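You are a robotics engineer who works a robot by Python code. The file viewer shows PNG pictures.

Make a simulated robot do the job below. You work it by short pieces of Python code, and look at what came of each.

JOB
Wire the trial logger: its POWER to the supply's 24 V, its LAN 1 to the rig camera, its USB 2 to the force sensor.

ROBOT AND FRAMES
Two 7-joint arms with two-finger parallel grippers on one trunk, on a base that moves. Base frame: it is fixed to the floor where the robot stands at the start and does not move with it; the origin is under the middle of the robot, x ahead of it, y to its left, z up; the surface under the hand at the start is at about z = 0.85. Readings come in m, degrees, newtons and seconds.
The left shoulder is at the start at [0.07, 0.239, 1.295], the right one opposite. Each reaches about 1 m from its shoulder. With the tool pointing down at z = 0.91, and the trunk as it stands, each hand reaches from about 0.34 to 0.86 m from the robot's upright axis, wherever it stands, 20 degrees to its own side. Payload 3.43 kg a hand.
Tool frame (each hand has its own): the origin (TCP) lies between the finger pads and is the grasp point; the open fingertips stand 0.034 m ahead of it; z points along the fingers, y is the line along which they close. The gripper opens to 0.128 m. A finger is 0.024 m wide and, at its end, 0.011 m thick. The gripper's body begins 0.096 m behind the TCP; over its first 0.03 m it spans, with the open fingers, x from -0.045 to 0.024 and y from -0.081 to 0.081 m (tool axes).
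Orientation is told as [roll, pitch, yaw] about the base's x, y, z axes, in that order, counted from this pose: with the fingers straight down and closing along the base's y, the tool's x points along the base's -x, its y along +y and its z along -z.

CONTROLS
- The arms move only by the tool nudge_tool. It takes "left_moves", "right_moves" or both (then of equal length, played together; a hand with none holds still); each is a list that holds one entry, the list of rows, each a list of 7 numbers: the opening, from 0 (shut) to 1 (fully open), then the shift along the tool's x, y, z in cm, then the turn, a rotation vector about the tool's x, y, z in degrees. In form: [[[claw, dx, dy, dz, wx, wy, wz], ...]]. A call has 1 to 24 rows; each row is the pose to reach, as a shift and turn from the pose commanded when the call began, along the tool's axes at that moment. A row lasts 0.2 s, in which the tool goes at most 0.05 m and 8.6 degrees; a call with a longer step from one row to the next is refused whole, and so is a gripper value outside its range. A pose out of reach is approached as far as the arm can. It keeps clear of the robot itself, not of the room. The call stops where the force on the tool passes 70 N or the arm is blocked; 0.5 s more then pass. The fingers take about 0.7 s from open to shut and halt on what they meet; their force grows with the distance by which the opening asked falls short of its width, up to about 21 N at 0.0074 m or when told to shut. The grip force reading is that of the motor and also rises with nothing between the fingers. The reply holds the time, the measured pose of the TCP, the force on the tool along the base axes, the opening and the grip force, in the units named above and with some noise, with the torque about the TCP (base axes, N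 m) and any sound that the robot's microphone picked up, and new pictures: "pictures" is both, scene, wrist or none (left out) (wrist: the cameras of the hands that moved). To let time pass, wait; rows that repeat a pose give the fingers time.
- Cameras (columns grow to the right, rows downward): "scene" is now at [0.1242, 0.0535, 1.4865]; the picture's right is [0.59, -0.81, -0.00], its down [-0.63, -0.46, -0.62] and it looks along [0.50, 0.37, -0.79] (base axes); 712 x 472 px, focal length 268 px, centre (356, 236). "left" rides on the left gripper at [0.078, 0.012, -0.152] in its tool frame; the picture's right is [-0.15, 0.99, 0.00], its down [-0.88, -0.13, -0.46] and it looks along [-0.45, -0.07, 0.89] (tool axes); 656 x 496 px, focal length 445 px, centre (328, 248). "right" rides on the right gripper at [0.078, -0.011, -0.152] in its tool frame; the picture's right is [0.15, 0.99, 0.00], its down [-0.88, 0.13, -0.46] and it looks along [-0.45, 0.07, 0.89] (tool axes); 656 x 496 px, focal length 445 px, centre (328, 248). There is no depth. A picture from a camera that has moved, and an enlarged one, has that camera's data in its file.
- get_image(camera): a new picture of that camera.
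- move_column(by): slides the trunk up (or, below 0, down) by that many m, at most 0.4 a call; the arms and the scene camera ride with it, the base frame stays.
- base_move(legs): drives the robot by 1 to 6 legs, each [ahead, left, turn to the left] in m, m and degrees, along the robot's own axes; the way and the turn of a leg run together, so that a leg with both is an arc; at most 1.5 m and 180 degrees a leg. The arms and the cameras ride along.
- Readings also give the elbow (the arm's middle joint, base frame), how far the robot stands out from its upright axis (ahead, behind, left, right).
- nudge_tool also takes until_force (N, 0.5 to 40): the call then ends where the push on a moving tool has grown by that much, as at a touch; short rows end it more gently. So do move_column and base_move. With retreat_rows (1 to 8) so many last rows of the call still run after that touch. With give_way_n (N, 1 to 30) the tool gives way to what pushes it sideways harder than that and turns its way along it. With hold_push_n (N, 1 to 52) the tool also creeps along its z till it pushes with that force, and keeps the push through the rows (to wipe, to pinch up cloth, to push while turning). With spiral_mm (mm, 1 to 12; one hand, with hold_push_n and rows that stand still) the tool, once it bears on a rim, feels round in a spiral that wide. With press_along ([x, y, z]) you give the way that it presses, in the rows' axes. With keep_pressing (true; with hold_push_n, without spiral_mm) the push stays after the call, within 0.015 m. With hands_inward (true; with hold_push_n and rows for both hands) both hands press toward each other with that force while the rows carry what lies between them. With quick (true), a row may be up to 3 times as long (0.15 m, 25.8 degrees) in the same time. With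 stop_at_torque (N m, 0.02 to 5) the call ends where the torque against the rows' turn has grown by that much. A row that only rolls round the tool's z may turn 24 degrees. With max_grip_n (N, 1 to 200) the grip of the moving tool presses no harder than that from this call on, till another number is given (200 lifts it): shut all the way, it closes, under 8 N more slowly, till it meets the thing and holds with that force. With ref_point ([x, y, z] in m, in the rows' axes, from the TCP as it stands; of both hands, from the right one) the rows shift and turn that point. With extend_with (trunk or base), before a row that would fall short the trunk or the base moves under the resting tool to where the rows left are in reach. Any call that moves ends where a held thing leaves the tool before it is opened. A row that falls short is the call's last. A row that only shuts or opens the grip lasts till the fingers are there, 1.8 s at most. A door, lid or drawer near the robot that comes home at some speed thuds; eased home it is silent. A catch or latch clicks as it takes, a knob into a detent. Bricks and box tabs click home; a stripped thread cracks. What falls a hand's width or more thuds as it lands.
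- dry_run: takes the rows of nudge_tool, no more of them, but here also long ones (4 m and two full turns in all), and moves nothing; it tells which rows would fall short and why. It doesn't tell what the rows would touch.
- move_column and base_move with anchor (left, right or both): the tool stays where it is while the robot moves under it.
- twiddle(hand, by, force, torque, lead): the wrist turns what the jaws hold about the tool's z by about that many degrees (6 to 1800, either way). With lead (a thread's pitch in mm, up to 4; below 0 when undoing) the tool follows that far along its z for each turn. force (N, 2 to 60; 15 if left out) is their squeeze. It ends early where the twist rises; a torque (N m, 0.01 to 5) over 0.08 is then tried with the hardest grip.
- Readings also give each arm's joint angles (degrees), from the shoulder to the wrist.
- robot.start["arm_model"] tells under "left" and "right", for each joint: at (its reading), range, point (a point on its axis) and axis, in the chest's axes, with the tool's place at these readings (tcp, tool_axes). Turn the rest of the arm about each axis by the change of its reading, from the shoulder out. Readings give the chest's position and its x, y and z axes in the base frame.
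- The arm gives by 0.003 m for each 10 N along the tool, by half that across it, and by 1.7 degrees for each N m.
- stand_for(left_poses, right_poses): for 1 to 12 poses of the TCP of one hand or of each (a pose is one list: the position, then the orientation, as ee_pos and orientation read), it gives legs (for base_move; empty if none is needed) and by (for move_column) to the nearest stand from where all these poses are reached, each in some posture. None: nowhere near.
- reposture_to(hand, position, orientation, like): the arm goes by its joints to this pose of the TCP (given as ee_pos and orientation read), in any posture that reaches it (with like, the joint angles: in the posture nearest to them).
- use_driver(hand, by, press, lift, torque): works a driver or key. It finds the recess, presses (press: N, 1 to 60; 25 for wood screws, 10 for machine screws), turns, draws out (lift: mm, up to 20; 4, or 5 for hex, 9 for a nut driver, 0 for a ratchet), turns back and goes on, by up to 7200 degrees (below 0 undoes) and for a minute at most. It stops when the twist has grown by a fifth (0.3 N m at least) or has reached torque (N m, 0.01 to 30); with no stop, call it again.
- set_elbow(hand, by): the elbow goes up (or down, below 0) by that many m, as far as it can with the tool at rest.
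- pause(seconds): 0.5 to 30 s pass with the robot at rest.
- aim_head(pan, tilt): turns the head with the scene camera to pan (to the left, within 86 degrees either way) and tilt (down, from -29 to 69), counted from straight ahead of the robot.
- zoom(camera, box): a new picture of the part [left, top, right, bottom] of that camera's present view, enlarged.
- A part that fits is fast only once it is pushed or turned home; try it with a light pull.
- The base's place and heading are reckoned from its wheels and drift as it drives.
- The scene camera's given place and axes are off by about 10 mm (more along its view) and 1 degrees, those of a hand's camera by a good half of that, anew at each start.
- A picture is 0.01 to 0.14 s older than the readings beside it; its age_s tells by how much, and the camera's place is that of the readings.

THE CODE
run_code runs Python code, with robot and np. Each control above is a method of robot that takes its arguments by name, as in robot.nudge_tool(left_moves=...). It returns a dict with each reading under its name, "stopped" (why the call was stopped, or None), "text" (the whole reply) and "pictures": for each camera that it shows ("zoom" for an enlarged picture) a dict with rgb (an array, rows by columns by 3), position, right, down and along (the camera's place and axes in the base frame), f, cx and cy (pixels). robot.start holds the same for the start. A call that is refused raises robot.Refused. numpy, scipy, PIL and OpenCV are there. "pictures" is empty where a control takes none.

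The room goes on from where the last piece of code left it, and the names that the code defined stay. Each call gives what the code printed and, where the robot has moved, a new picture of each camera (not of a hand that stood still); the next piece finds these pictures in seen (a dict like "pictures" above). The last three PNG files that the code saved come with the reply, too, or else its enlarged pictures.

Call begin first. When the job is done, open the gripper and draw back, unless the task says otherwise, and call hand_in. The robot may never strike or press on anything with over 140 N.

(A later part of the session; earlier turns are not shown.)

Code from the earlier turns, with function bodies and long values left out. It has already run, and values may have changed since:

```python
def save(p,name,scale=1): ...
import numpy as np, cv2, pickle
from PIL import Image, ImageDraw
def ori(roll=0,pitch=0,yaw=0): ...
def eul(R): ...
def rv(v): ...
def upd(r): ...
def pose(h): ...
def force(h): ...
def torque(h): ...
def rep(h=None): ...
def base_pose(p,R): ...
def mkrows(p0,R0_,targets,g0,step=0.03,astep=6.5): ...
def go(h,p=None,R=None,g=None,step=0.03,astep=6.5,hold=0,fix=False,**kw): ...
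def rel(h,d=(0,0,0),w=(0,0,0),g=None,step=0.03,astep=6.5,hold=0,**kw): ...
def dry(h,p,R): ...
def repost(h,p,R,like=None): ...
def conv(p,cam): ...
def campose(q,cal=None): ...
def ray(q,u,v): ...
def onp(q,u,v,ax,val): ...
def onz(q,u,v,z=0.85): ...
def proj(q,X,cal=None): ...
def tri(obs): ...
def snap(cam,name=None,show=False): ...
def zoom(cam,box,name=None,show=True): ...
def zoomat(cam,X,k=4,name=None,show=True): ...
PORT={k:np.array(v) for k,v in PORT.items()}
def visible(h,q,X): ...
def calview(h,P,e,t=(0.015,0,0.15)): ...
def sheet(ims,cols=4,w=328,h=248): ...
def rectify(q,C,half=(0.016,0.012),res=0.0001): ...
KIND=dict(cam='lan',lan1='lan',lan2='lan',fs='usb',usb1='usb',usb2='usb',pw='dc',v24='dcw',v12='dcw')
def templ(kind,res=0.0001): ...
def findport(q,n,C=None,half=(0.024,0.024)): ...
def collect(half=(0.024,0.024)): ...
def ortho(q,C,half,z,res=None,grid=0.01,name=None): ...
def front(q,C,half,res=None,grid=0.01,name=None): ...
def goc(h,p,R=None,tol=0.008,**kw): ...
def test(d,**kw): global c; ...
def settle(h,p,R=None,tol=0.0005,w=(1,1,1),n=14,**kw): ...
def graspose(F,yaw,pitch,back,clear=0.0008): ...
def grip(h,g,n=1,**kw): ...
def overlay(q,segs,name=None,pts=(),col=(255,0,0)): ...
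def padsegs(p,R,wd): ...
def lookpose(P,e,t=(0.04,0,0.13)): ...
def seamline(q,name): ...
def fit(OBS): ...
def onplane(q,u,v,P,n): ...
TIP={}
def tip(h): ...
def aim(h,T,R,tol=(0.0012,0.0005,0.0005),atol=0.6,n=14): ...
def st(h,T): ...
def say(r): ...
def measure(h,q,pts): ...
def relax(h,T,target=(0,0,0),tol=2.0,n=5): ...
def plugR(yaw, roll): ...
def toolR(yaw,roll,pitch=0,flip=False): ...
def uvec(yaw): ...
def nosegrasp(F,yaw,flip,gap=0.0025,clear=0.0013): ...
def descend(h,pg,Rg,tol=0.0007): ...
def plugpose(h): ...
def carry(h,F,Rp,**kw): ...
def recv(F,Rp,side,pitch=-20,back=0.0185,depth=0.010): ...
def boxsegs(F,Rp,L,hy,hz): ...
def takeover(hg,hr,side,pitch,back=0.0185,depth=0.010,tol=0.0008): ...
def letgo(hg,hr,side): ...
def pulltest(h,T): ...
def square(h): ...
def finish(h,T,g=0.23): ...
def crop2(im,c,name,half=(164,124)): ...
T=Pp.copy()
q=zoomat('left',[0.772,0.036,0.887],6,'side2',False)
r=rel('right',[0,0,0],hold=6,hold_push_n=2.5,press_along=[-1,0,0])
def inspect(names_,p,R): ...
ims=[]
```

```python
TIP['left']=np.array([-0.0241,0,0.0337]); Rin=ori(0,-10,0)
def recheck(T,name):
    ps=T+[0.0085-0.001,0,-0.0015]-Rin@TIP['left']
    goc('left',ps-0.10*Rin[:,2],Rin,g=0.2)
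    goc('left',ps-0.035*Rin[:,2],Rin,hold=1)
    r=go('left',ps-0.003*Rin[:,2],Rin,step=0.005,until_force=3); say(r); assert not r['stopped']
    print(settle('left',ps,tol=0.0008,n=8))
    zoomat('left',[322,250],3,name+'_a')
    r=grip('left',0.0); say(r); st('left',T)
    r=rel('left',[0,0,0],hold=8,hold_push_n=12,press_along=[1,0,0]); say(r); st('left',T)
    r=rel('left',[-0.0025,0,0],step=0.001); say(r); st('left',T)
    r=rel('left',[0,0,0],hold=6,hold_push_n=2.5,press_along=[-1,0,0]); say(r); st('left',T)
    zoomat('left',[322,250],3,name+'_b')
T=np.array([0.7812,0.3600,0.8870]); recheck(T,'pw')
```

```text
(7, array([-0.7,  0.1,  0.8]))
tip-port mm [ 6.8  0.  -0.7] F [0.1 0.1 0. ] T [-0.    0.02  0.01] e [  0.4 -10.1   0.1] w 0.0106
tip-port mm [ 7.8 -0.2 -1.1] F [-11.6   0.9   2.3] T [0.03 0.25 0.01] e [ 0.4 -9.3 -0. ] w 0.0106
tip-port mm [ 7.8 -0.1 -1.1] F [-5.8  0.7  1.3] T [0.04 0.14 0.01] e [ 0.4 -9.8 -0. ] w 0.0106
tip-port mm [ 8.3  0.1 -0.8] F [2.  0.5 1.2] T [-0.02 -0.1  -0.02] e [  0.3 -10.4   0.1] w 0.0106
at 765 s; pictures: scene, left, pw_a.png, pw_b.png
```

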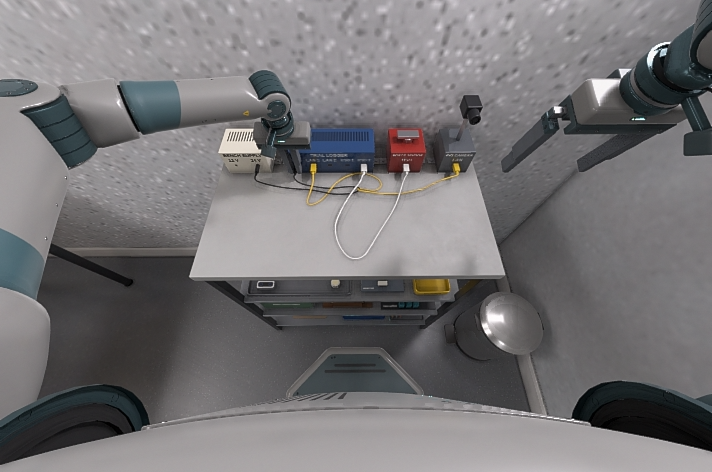

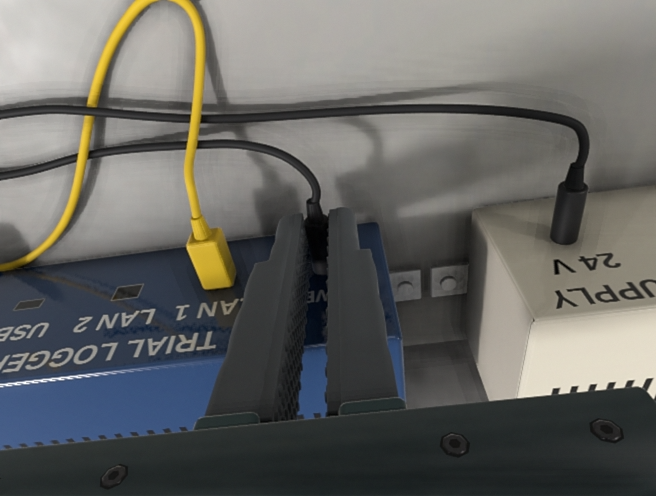

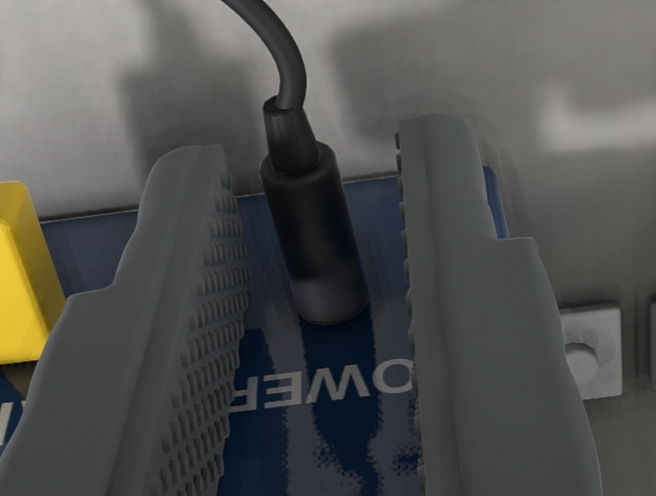

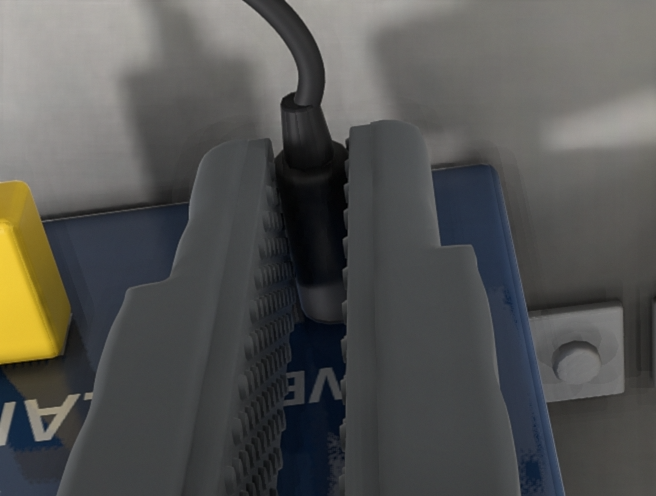

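```python
finish('left',T,0.2)
r=rel('left',-0.06*Rin[:,2])
T=np.array([0.7815,0.4728,0.8872]); recheck(T,'v24')
finish('left',T,0.2)
r=rel('left',-0.08*Rin[:,2])
goc('left',[0.50,0.60,1.16],ori(0,-15,0),g=1.0)
ims=[]
goc('right',[0.66,0.10,1.14],ori(0,0,0))
inspect(['fs','usb2'],[0.72,0.10,1.07],ori(0,5,0))
inspect(['lan1'],[0.72,0.32,1.05],ori(0,5,0))
inspect(['pw','v24'],[0.72,0.41,1.05],ori(0,5,0))
goc('right',[0.66,0.10,1.14],ori(0,0,0))
inspect(['cam'],[0.68,-0.11,1.08],ori(0,-5,0))
sheet(ims,3,400,400).save('fin.png')
goc('right',[0.50,-0.20,1.16],ori(0,-15,0),g=1.0)
r=upd(robot.pause(seconds=5)); say(r); rep()
q=zoomat('scene',[0.72,0.21,0.88],2.4,'all')
```

```text
tip-port mm [ 8.3  0.1 -0.9] F [-3.1 -0.1  2.2] T [0.   0.   0.02] e [  0.4 -10.   -0. ] w 0.0106
(7, array([ 0.2, -0.3, -0.1]))
tip-port mm [ 7.8 -0.3 -1.5] F [0.5 1.4 0.9] T [ 0.01 -0.01  0.02] e [  0.  -10.2   0.2] w 0.0106
tip-port mm [ 8.  -0.3 -1.6] F [-13.2   2.1   2.5] T [0.04 0.31 0.  ] e [ 0.2 -9.5  0.1] w 0.0106
tip-port mm [ 7.9 -0.4 -1.6] F [-4.5  3.5  1.9] T [0.11 0.07 0.03] e [ 0.1 -9.8  0.3] w 0.0106
tip-port mm [ 7.9 -0.4 -1.5] F [ 4.7  2.1 -0.1] T [ 0.09 -0.12  0.07] e [ -0.  -10.6   0.2] w 0.0106
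tip-port mm [ 8.  -0.3 -1.6] F [-3.9  1.6  2.1] T [0.07 0.03 0.09] e [  0.1 -10.1   0.3] w 0.0106
[0.6599 0.0901 1.2285]
[0.6542 0.3097 1.2141]
[0.6548 0.3979 1.2103]
[ 0.5877 -0.1205  1.2273]
left p [0.5029 0.6031 1.1601] e [ -0.2 -15.2  -0.1] F [ 0.1 -0.  -0.1] T [ 0.02 -0.01  0.02] w 0.1279 gf 0.1 q [98.6, 84.6, -84.0, 136.7, -90.7, 89.8, -128.0] stop None
right p [ 0.4993 -0.1966  1.1602] e [ -0.1 -14.9  -0. ] F [ 0.5 -0.5 -0.2] T [-0.   -0.01 -0.02] w 0.1277 gf 0.1 q [94.8, 80.2, -79.4, 139.6, -90.7, 91.7, -120.9] stop None
at 826 s; pictures: scene, right, left, v24_b.png, fin.png, all.png
```

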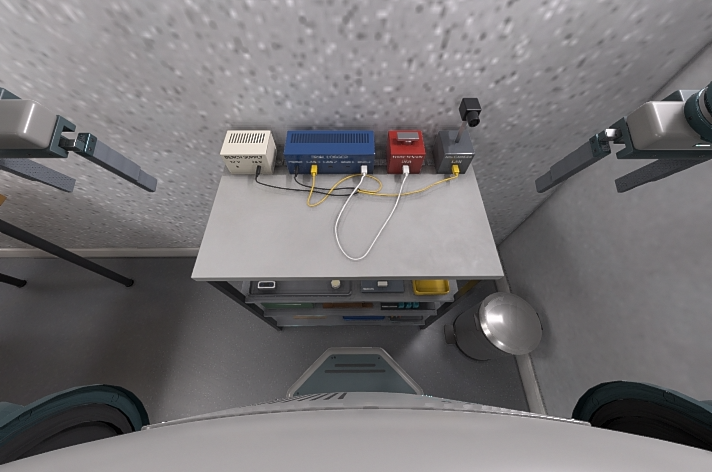

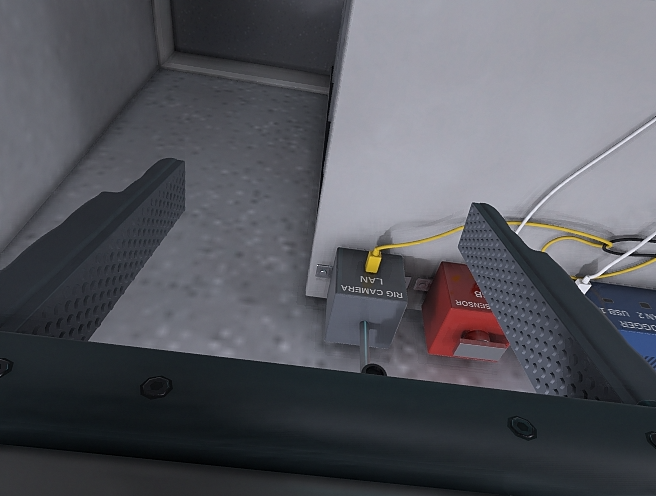

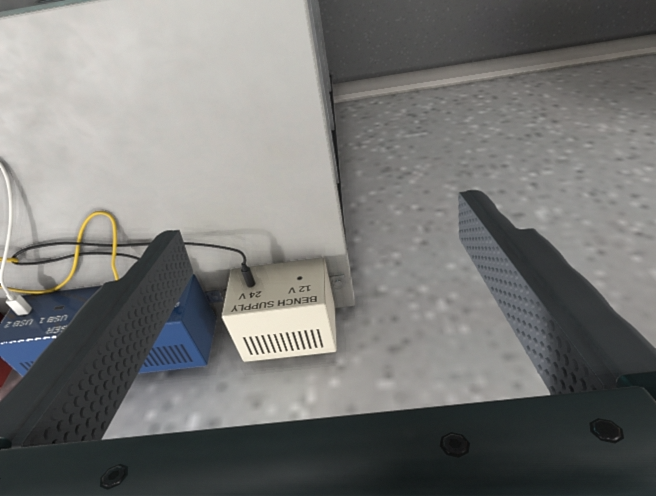

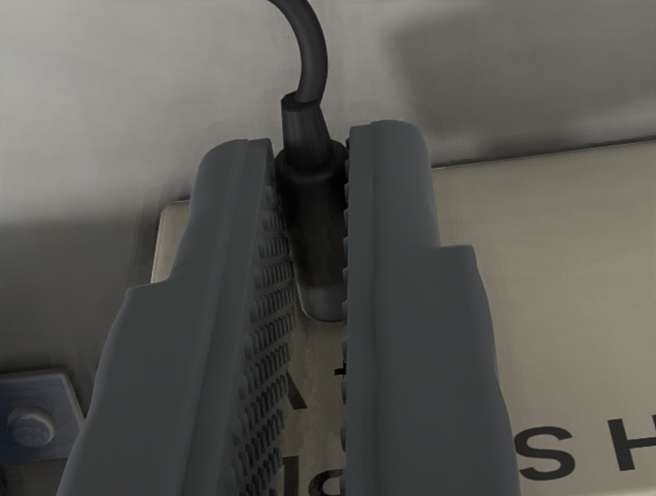

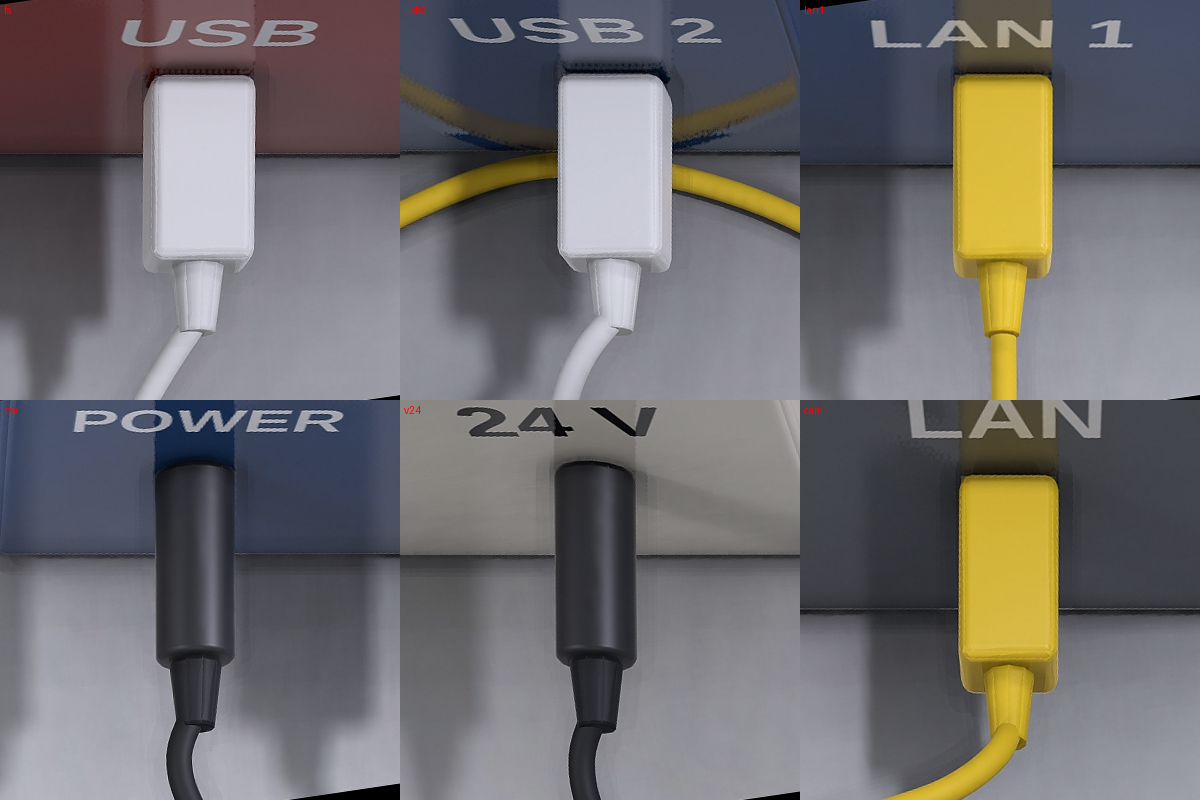

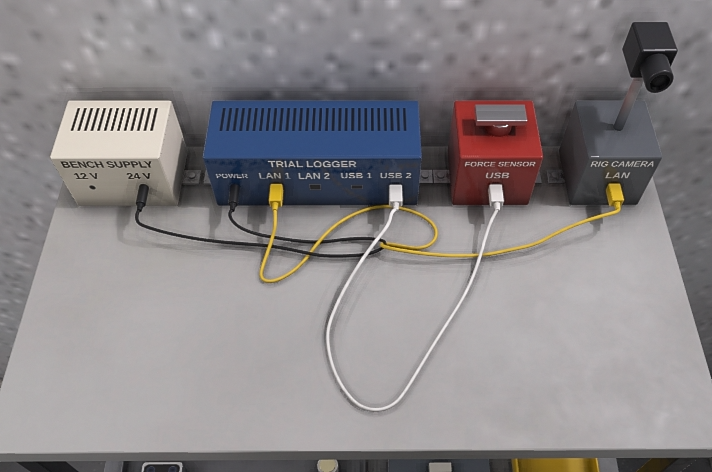

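Request:
hand_in()

```text
Handed in.
```

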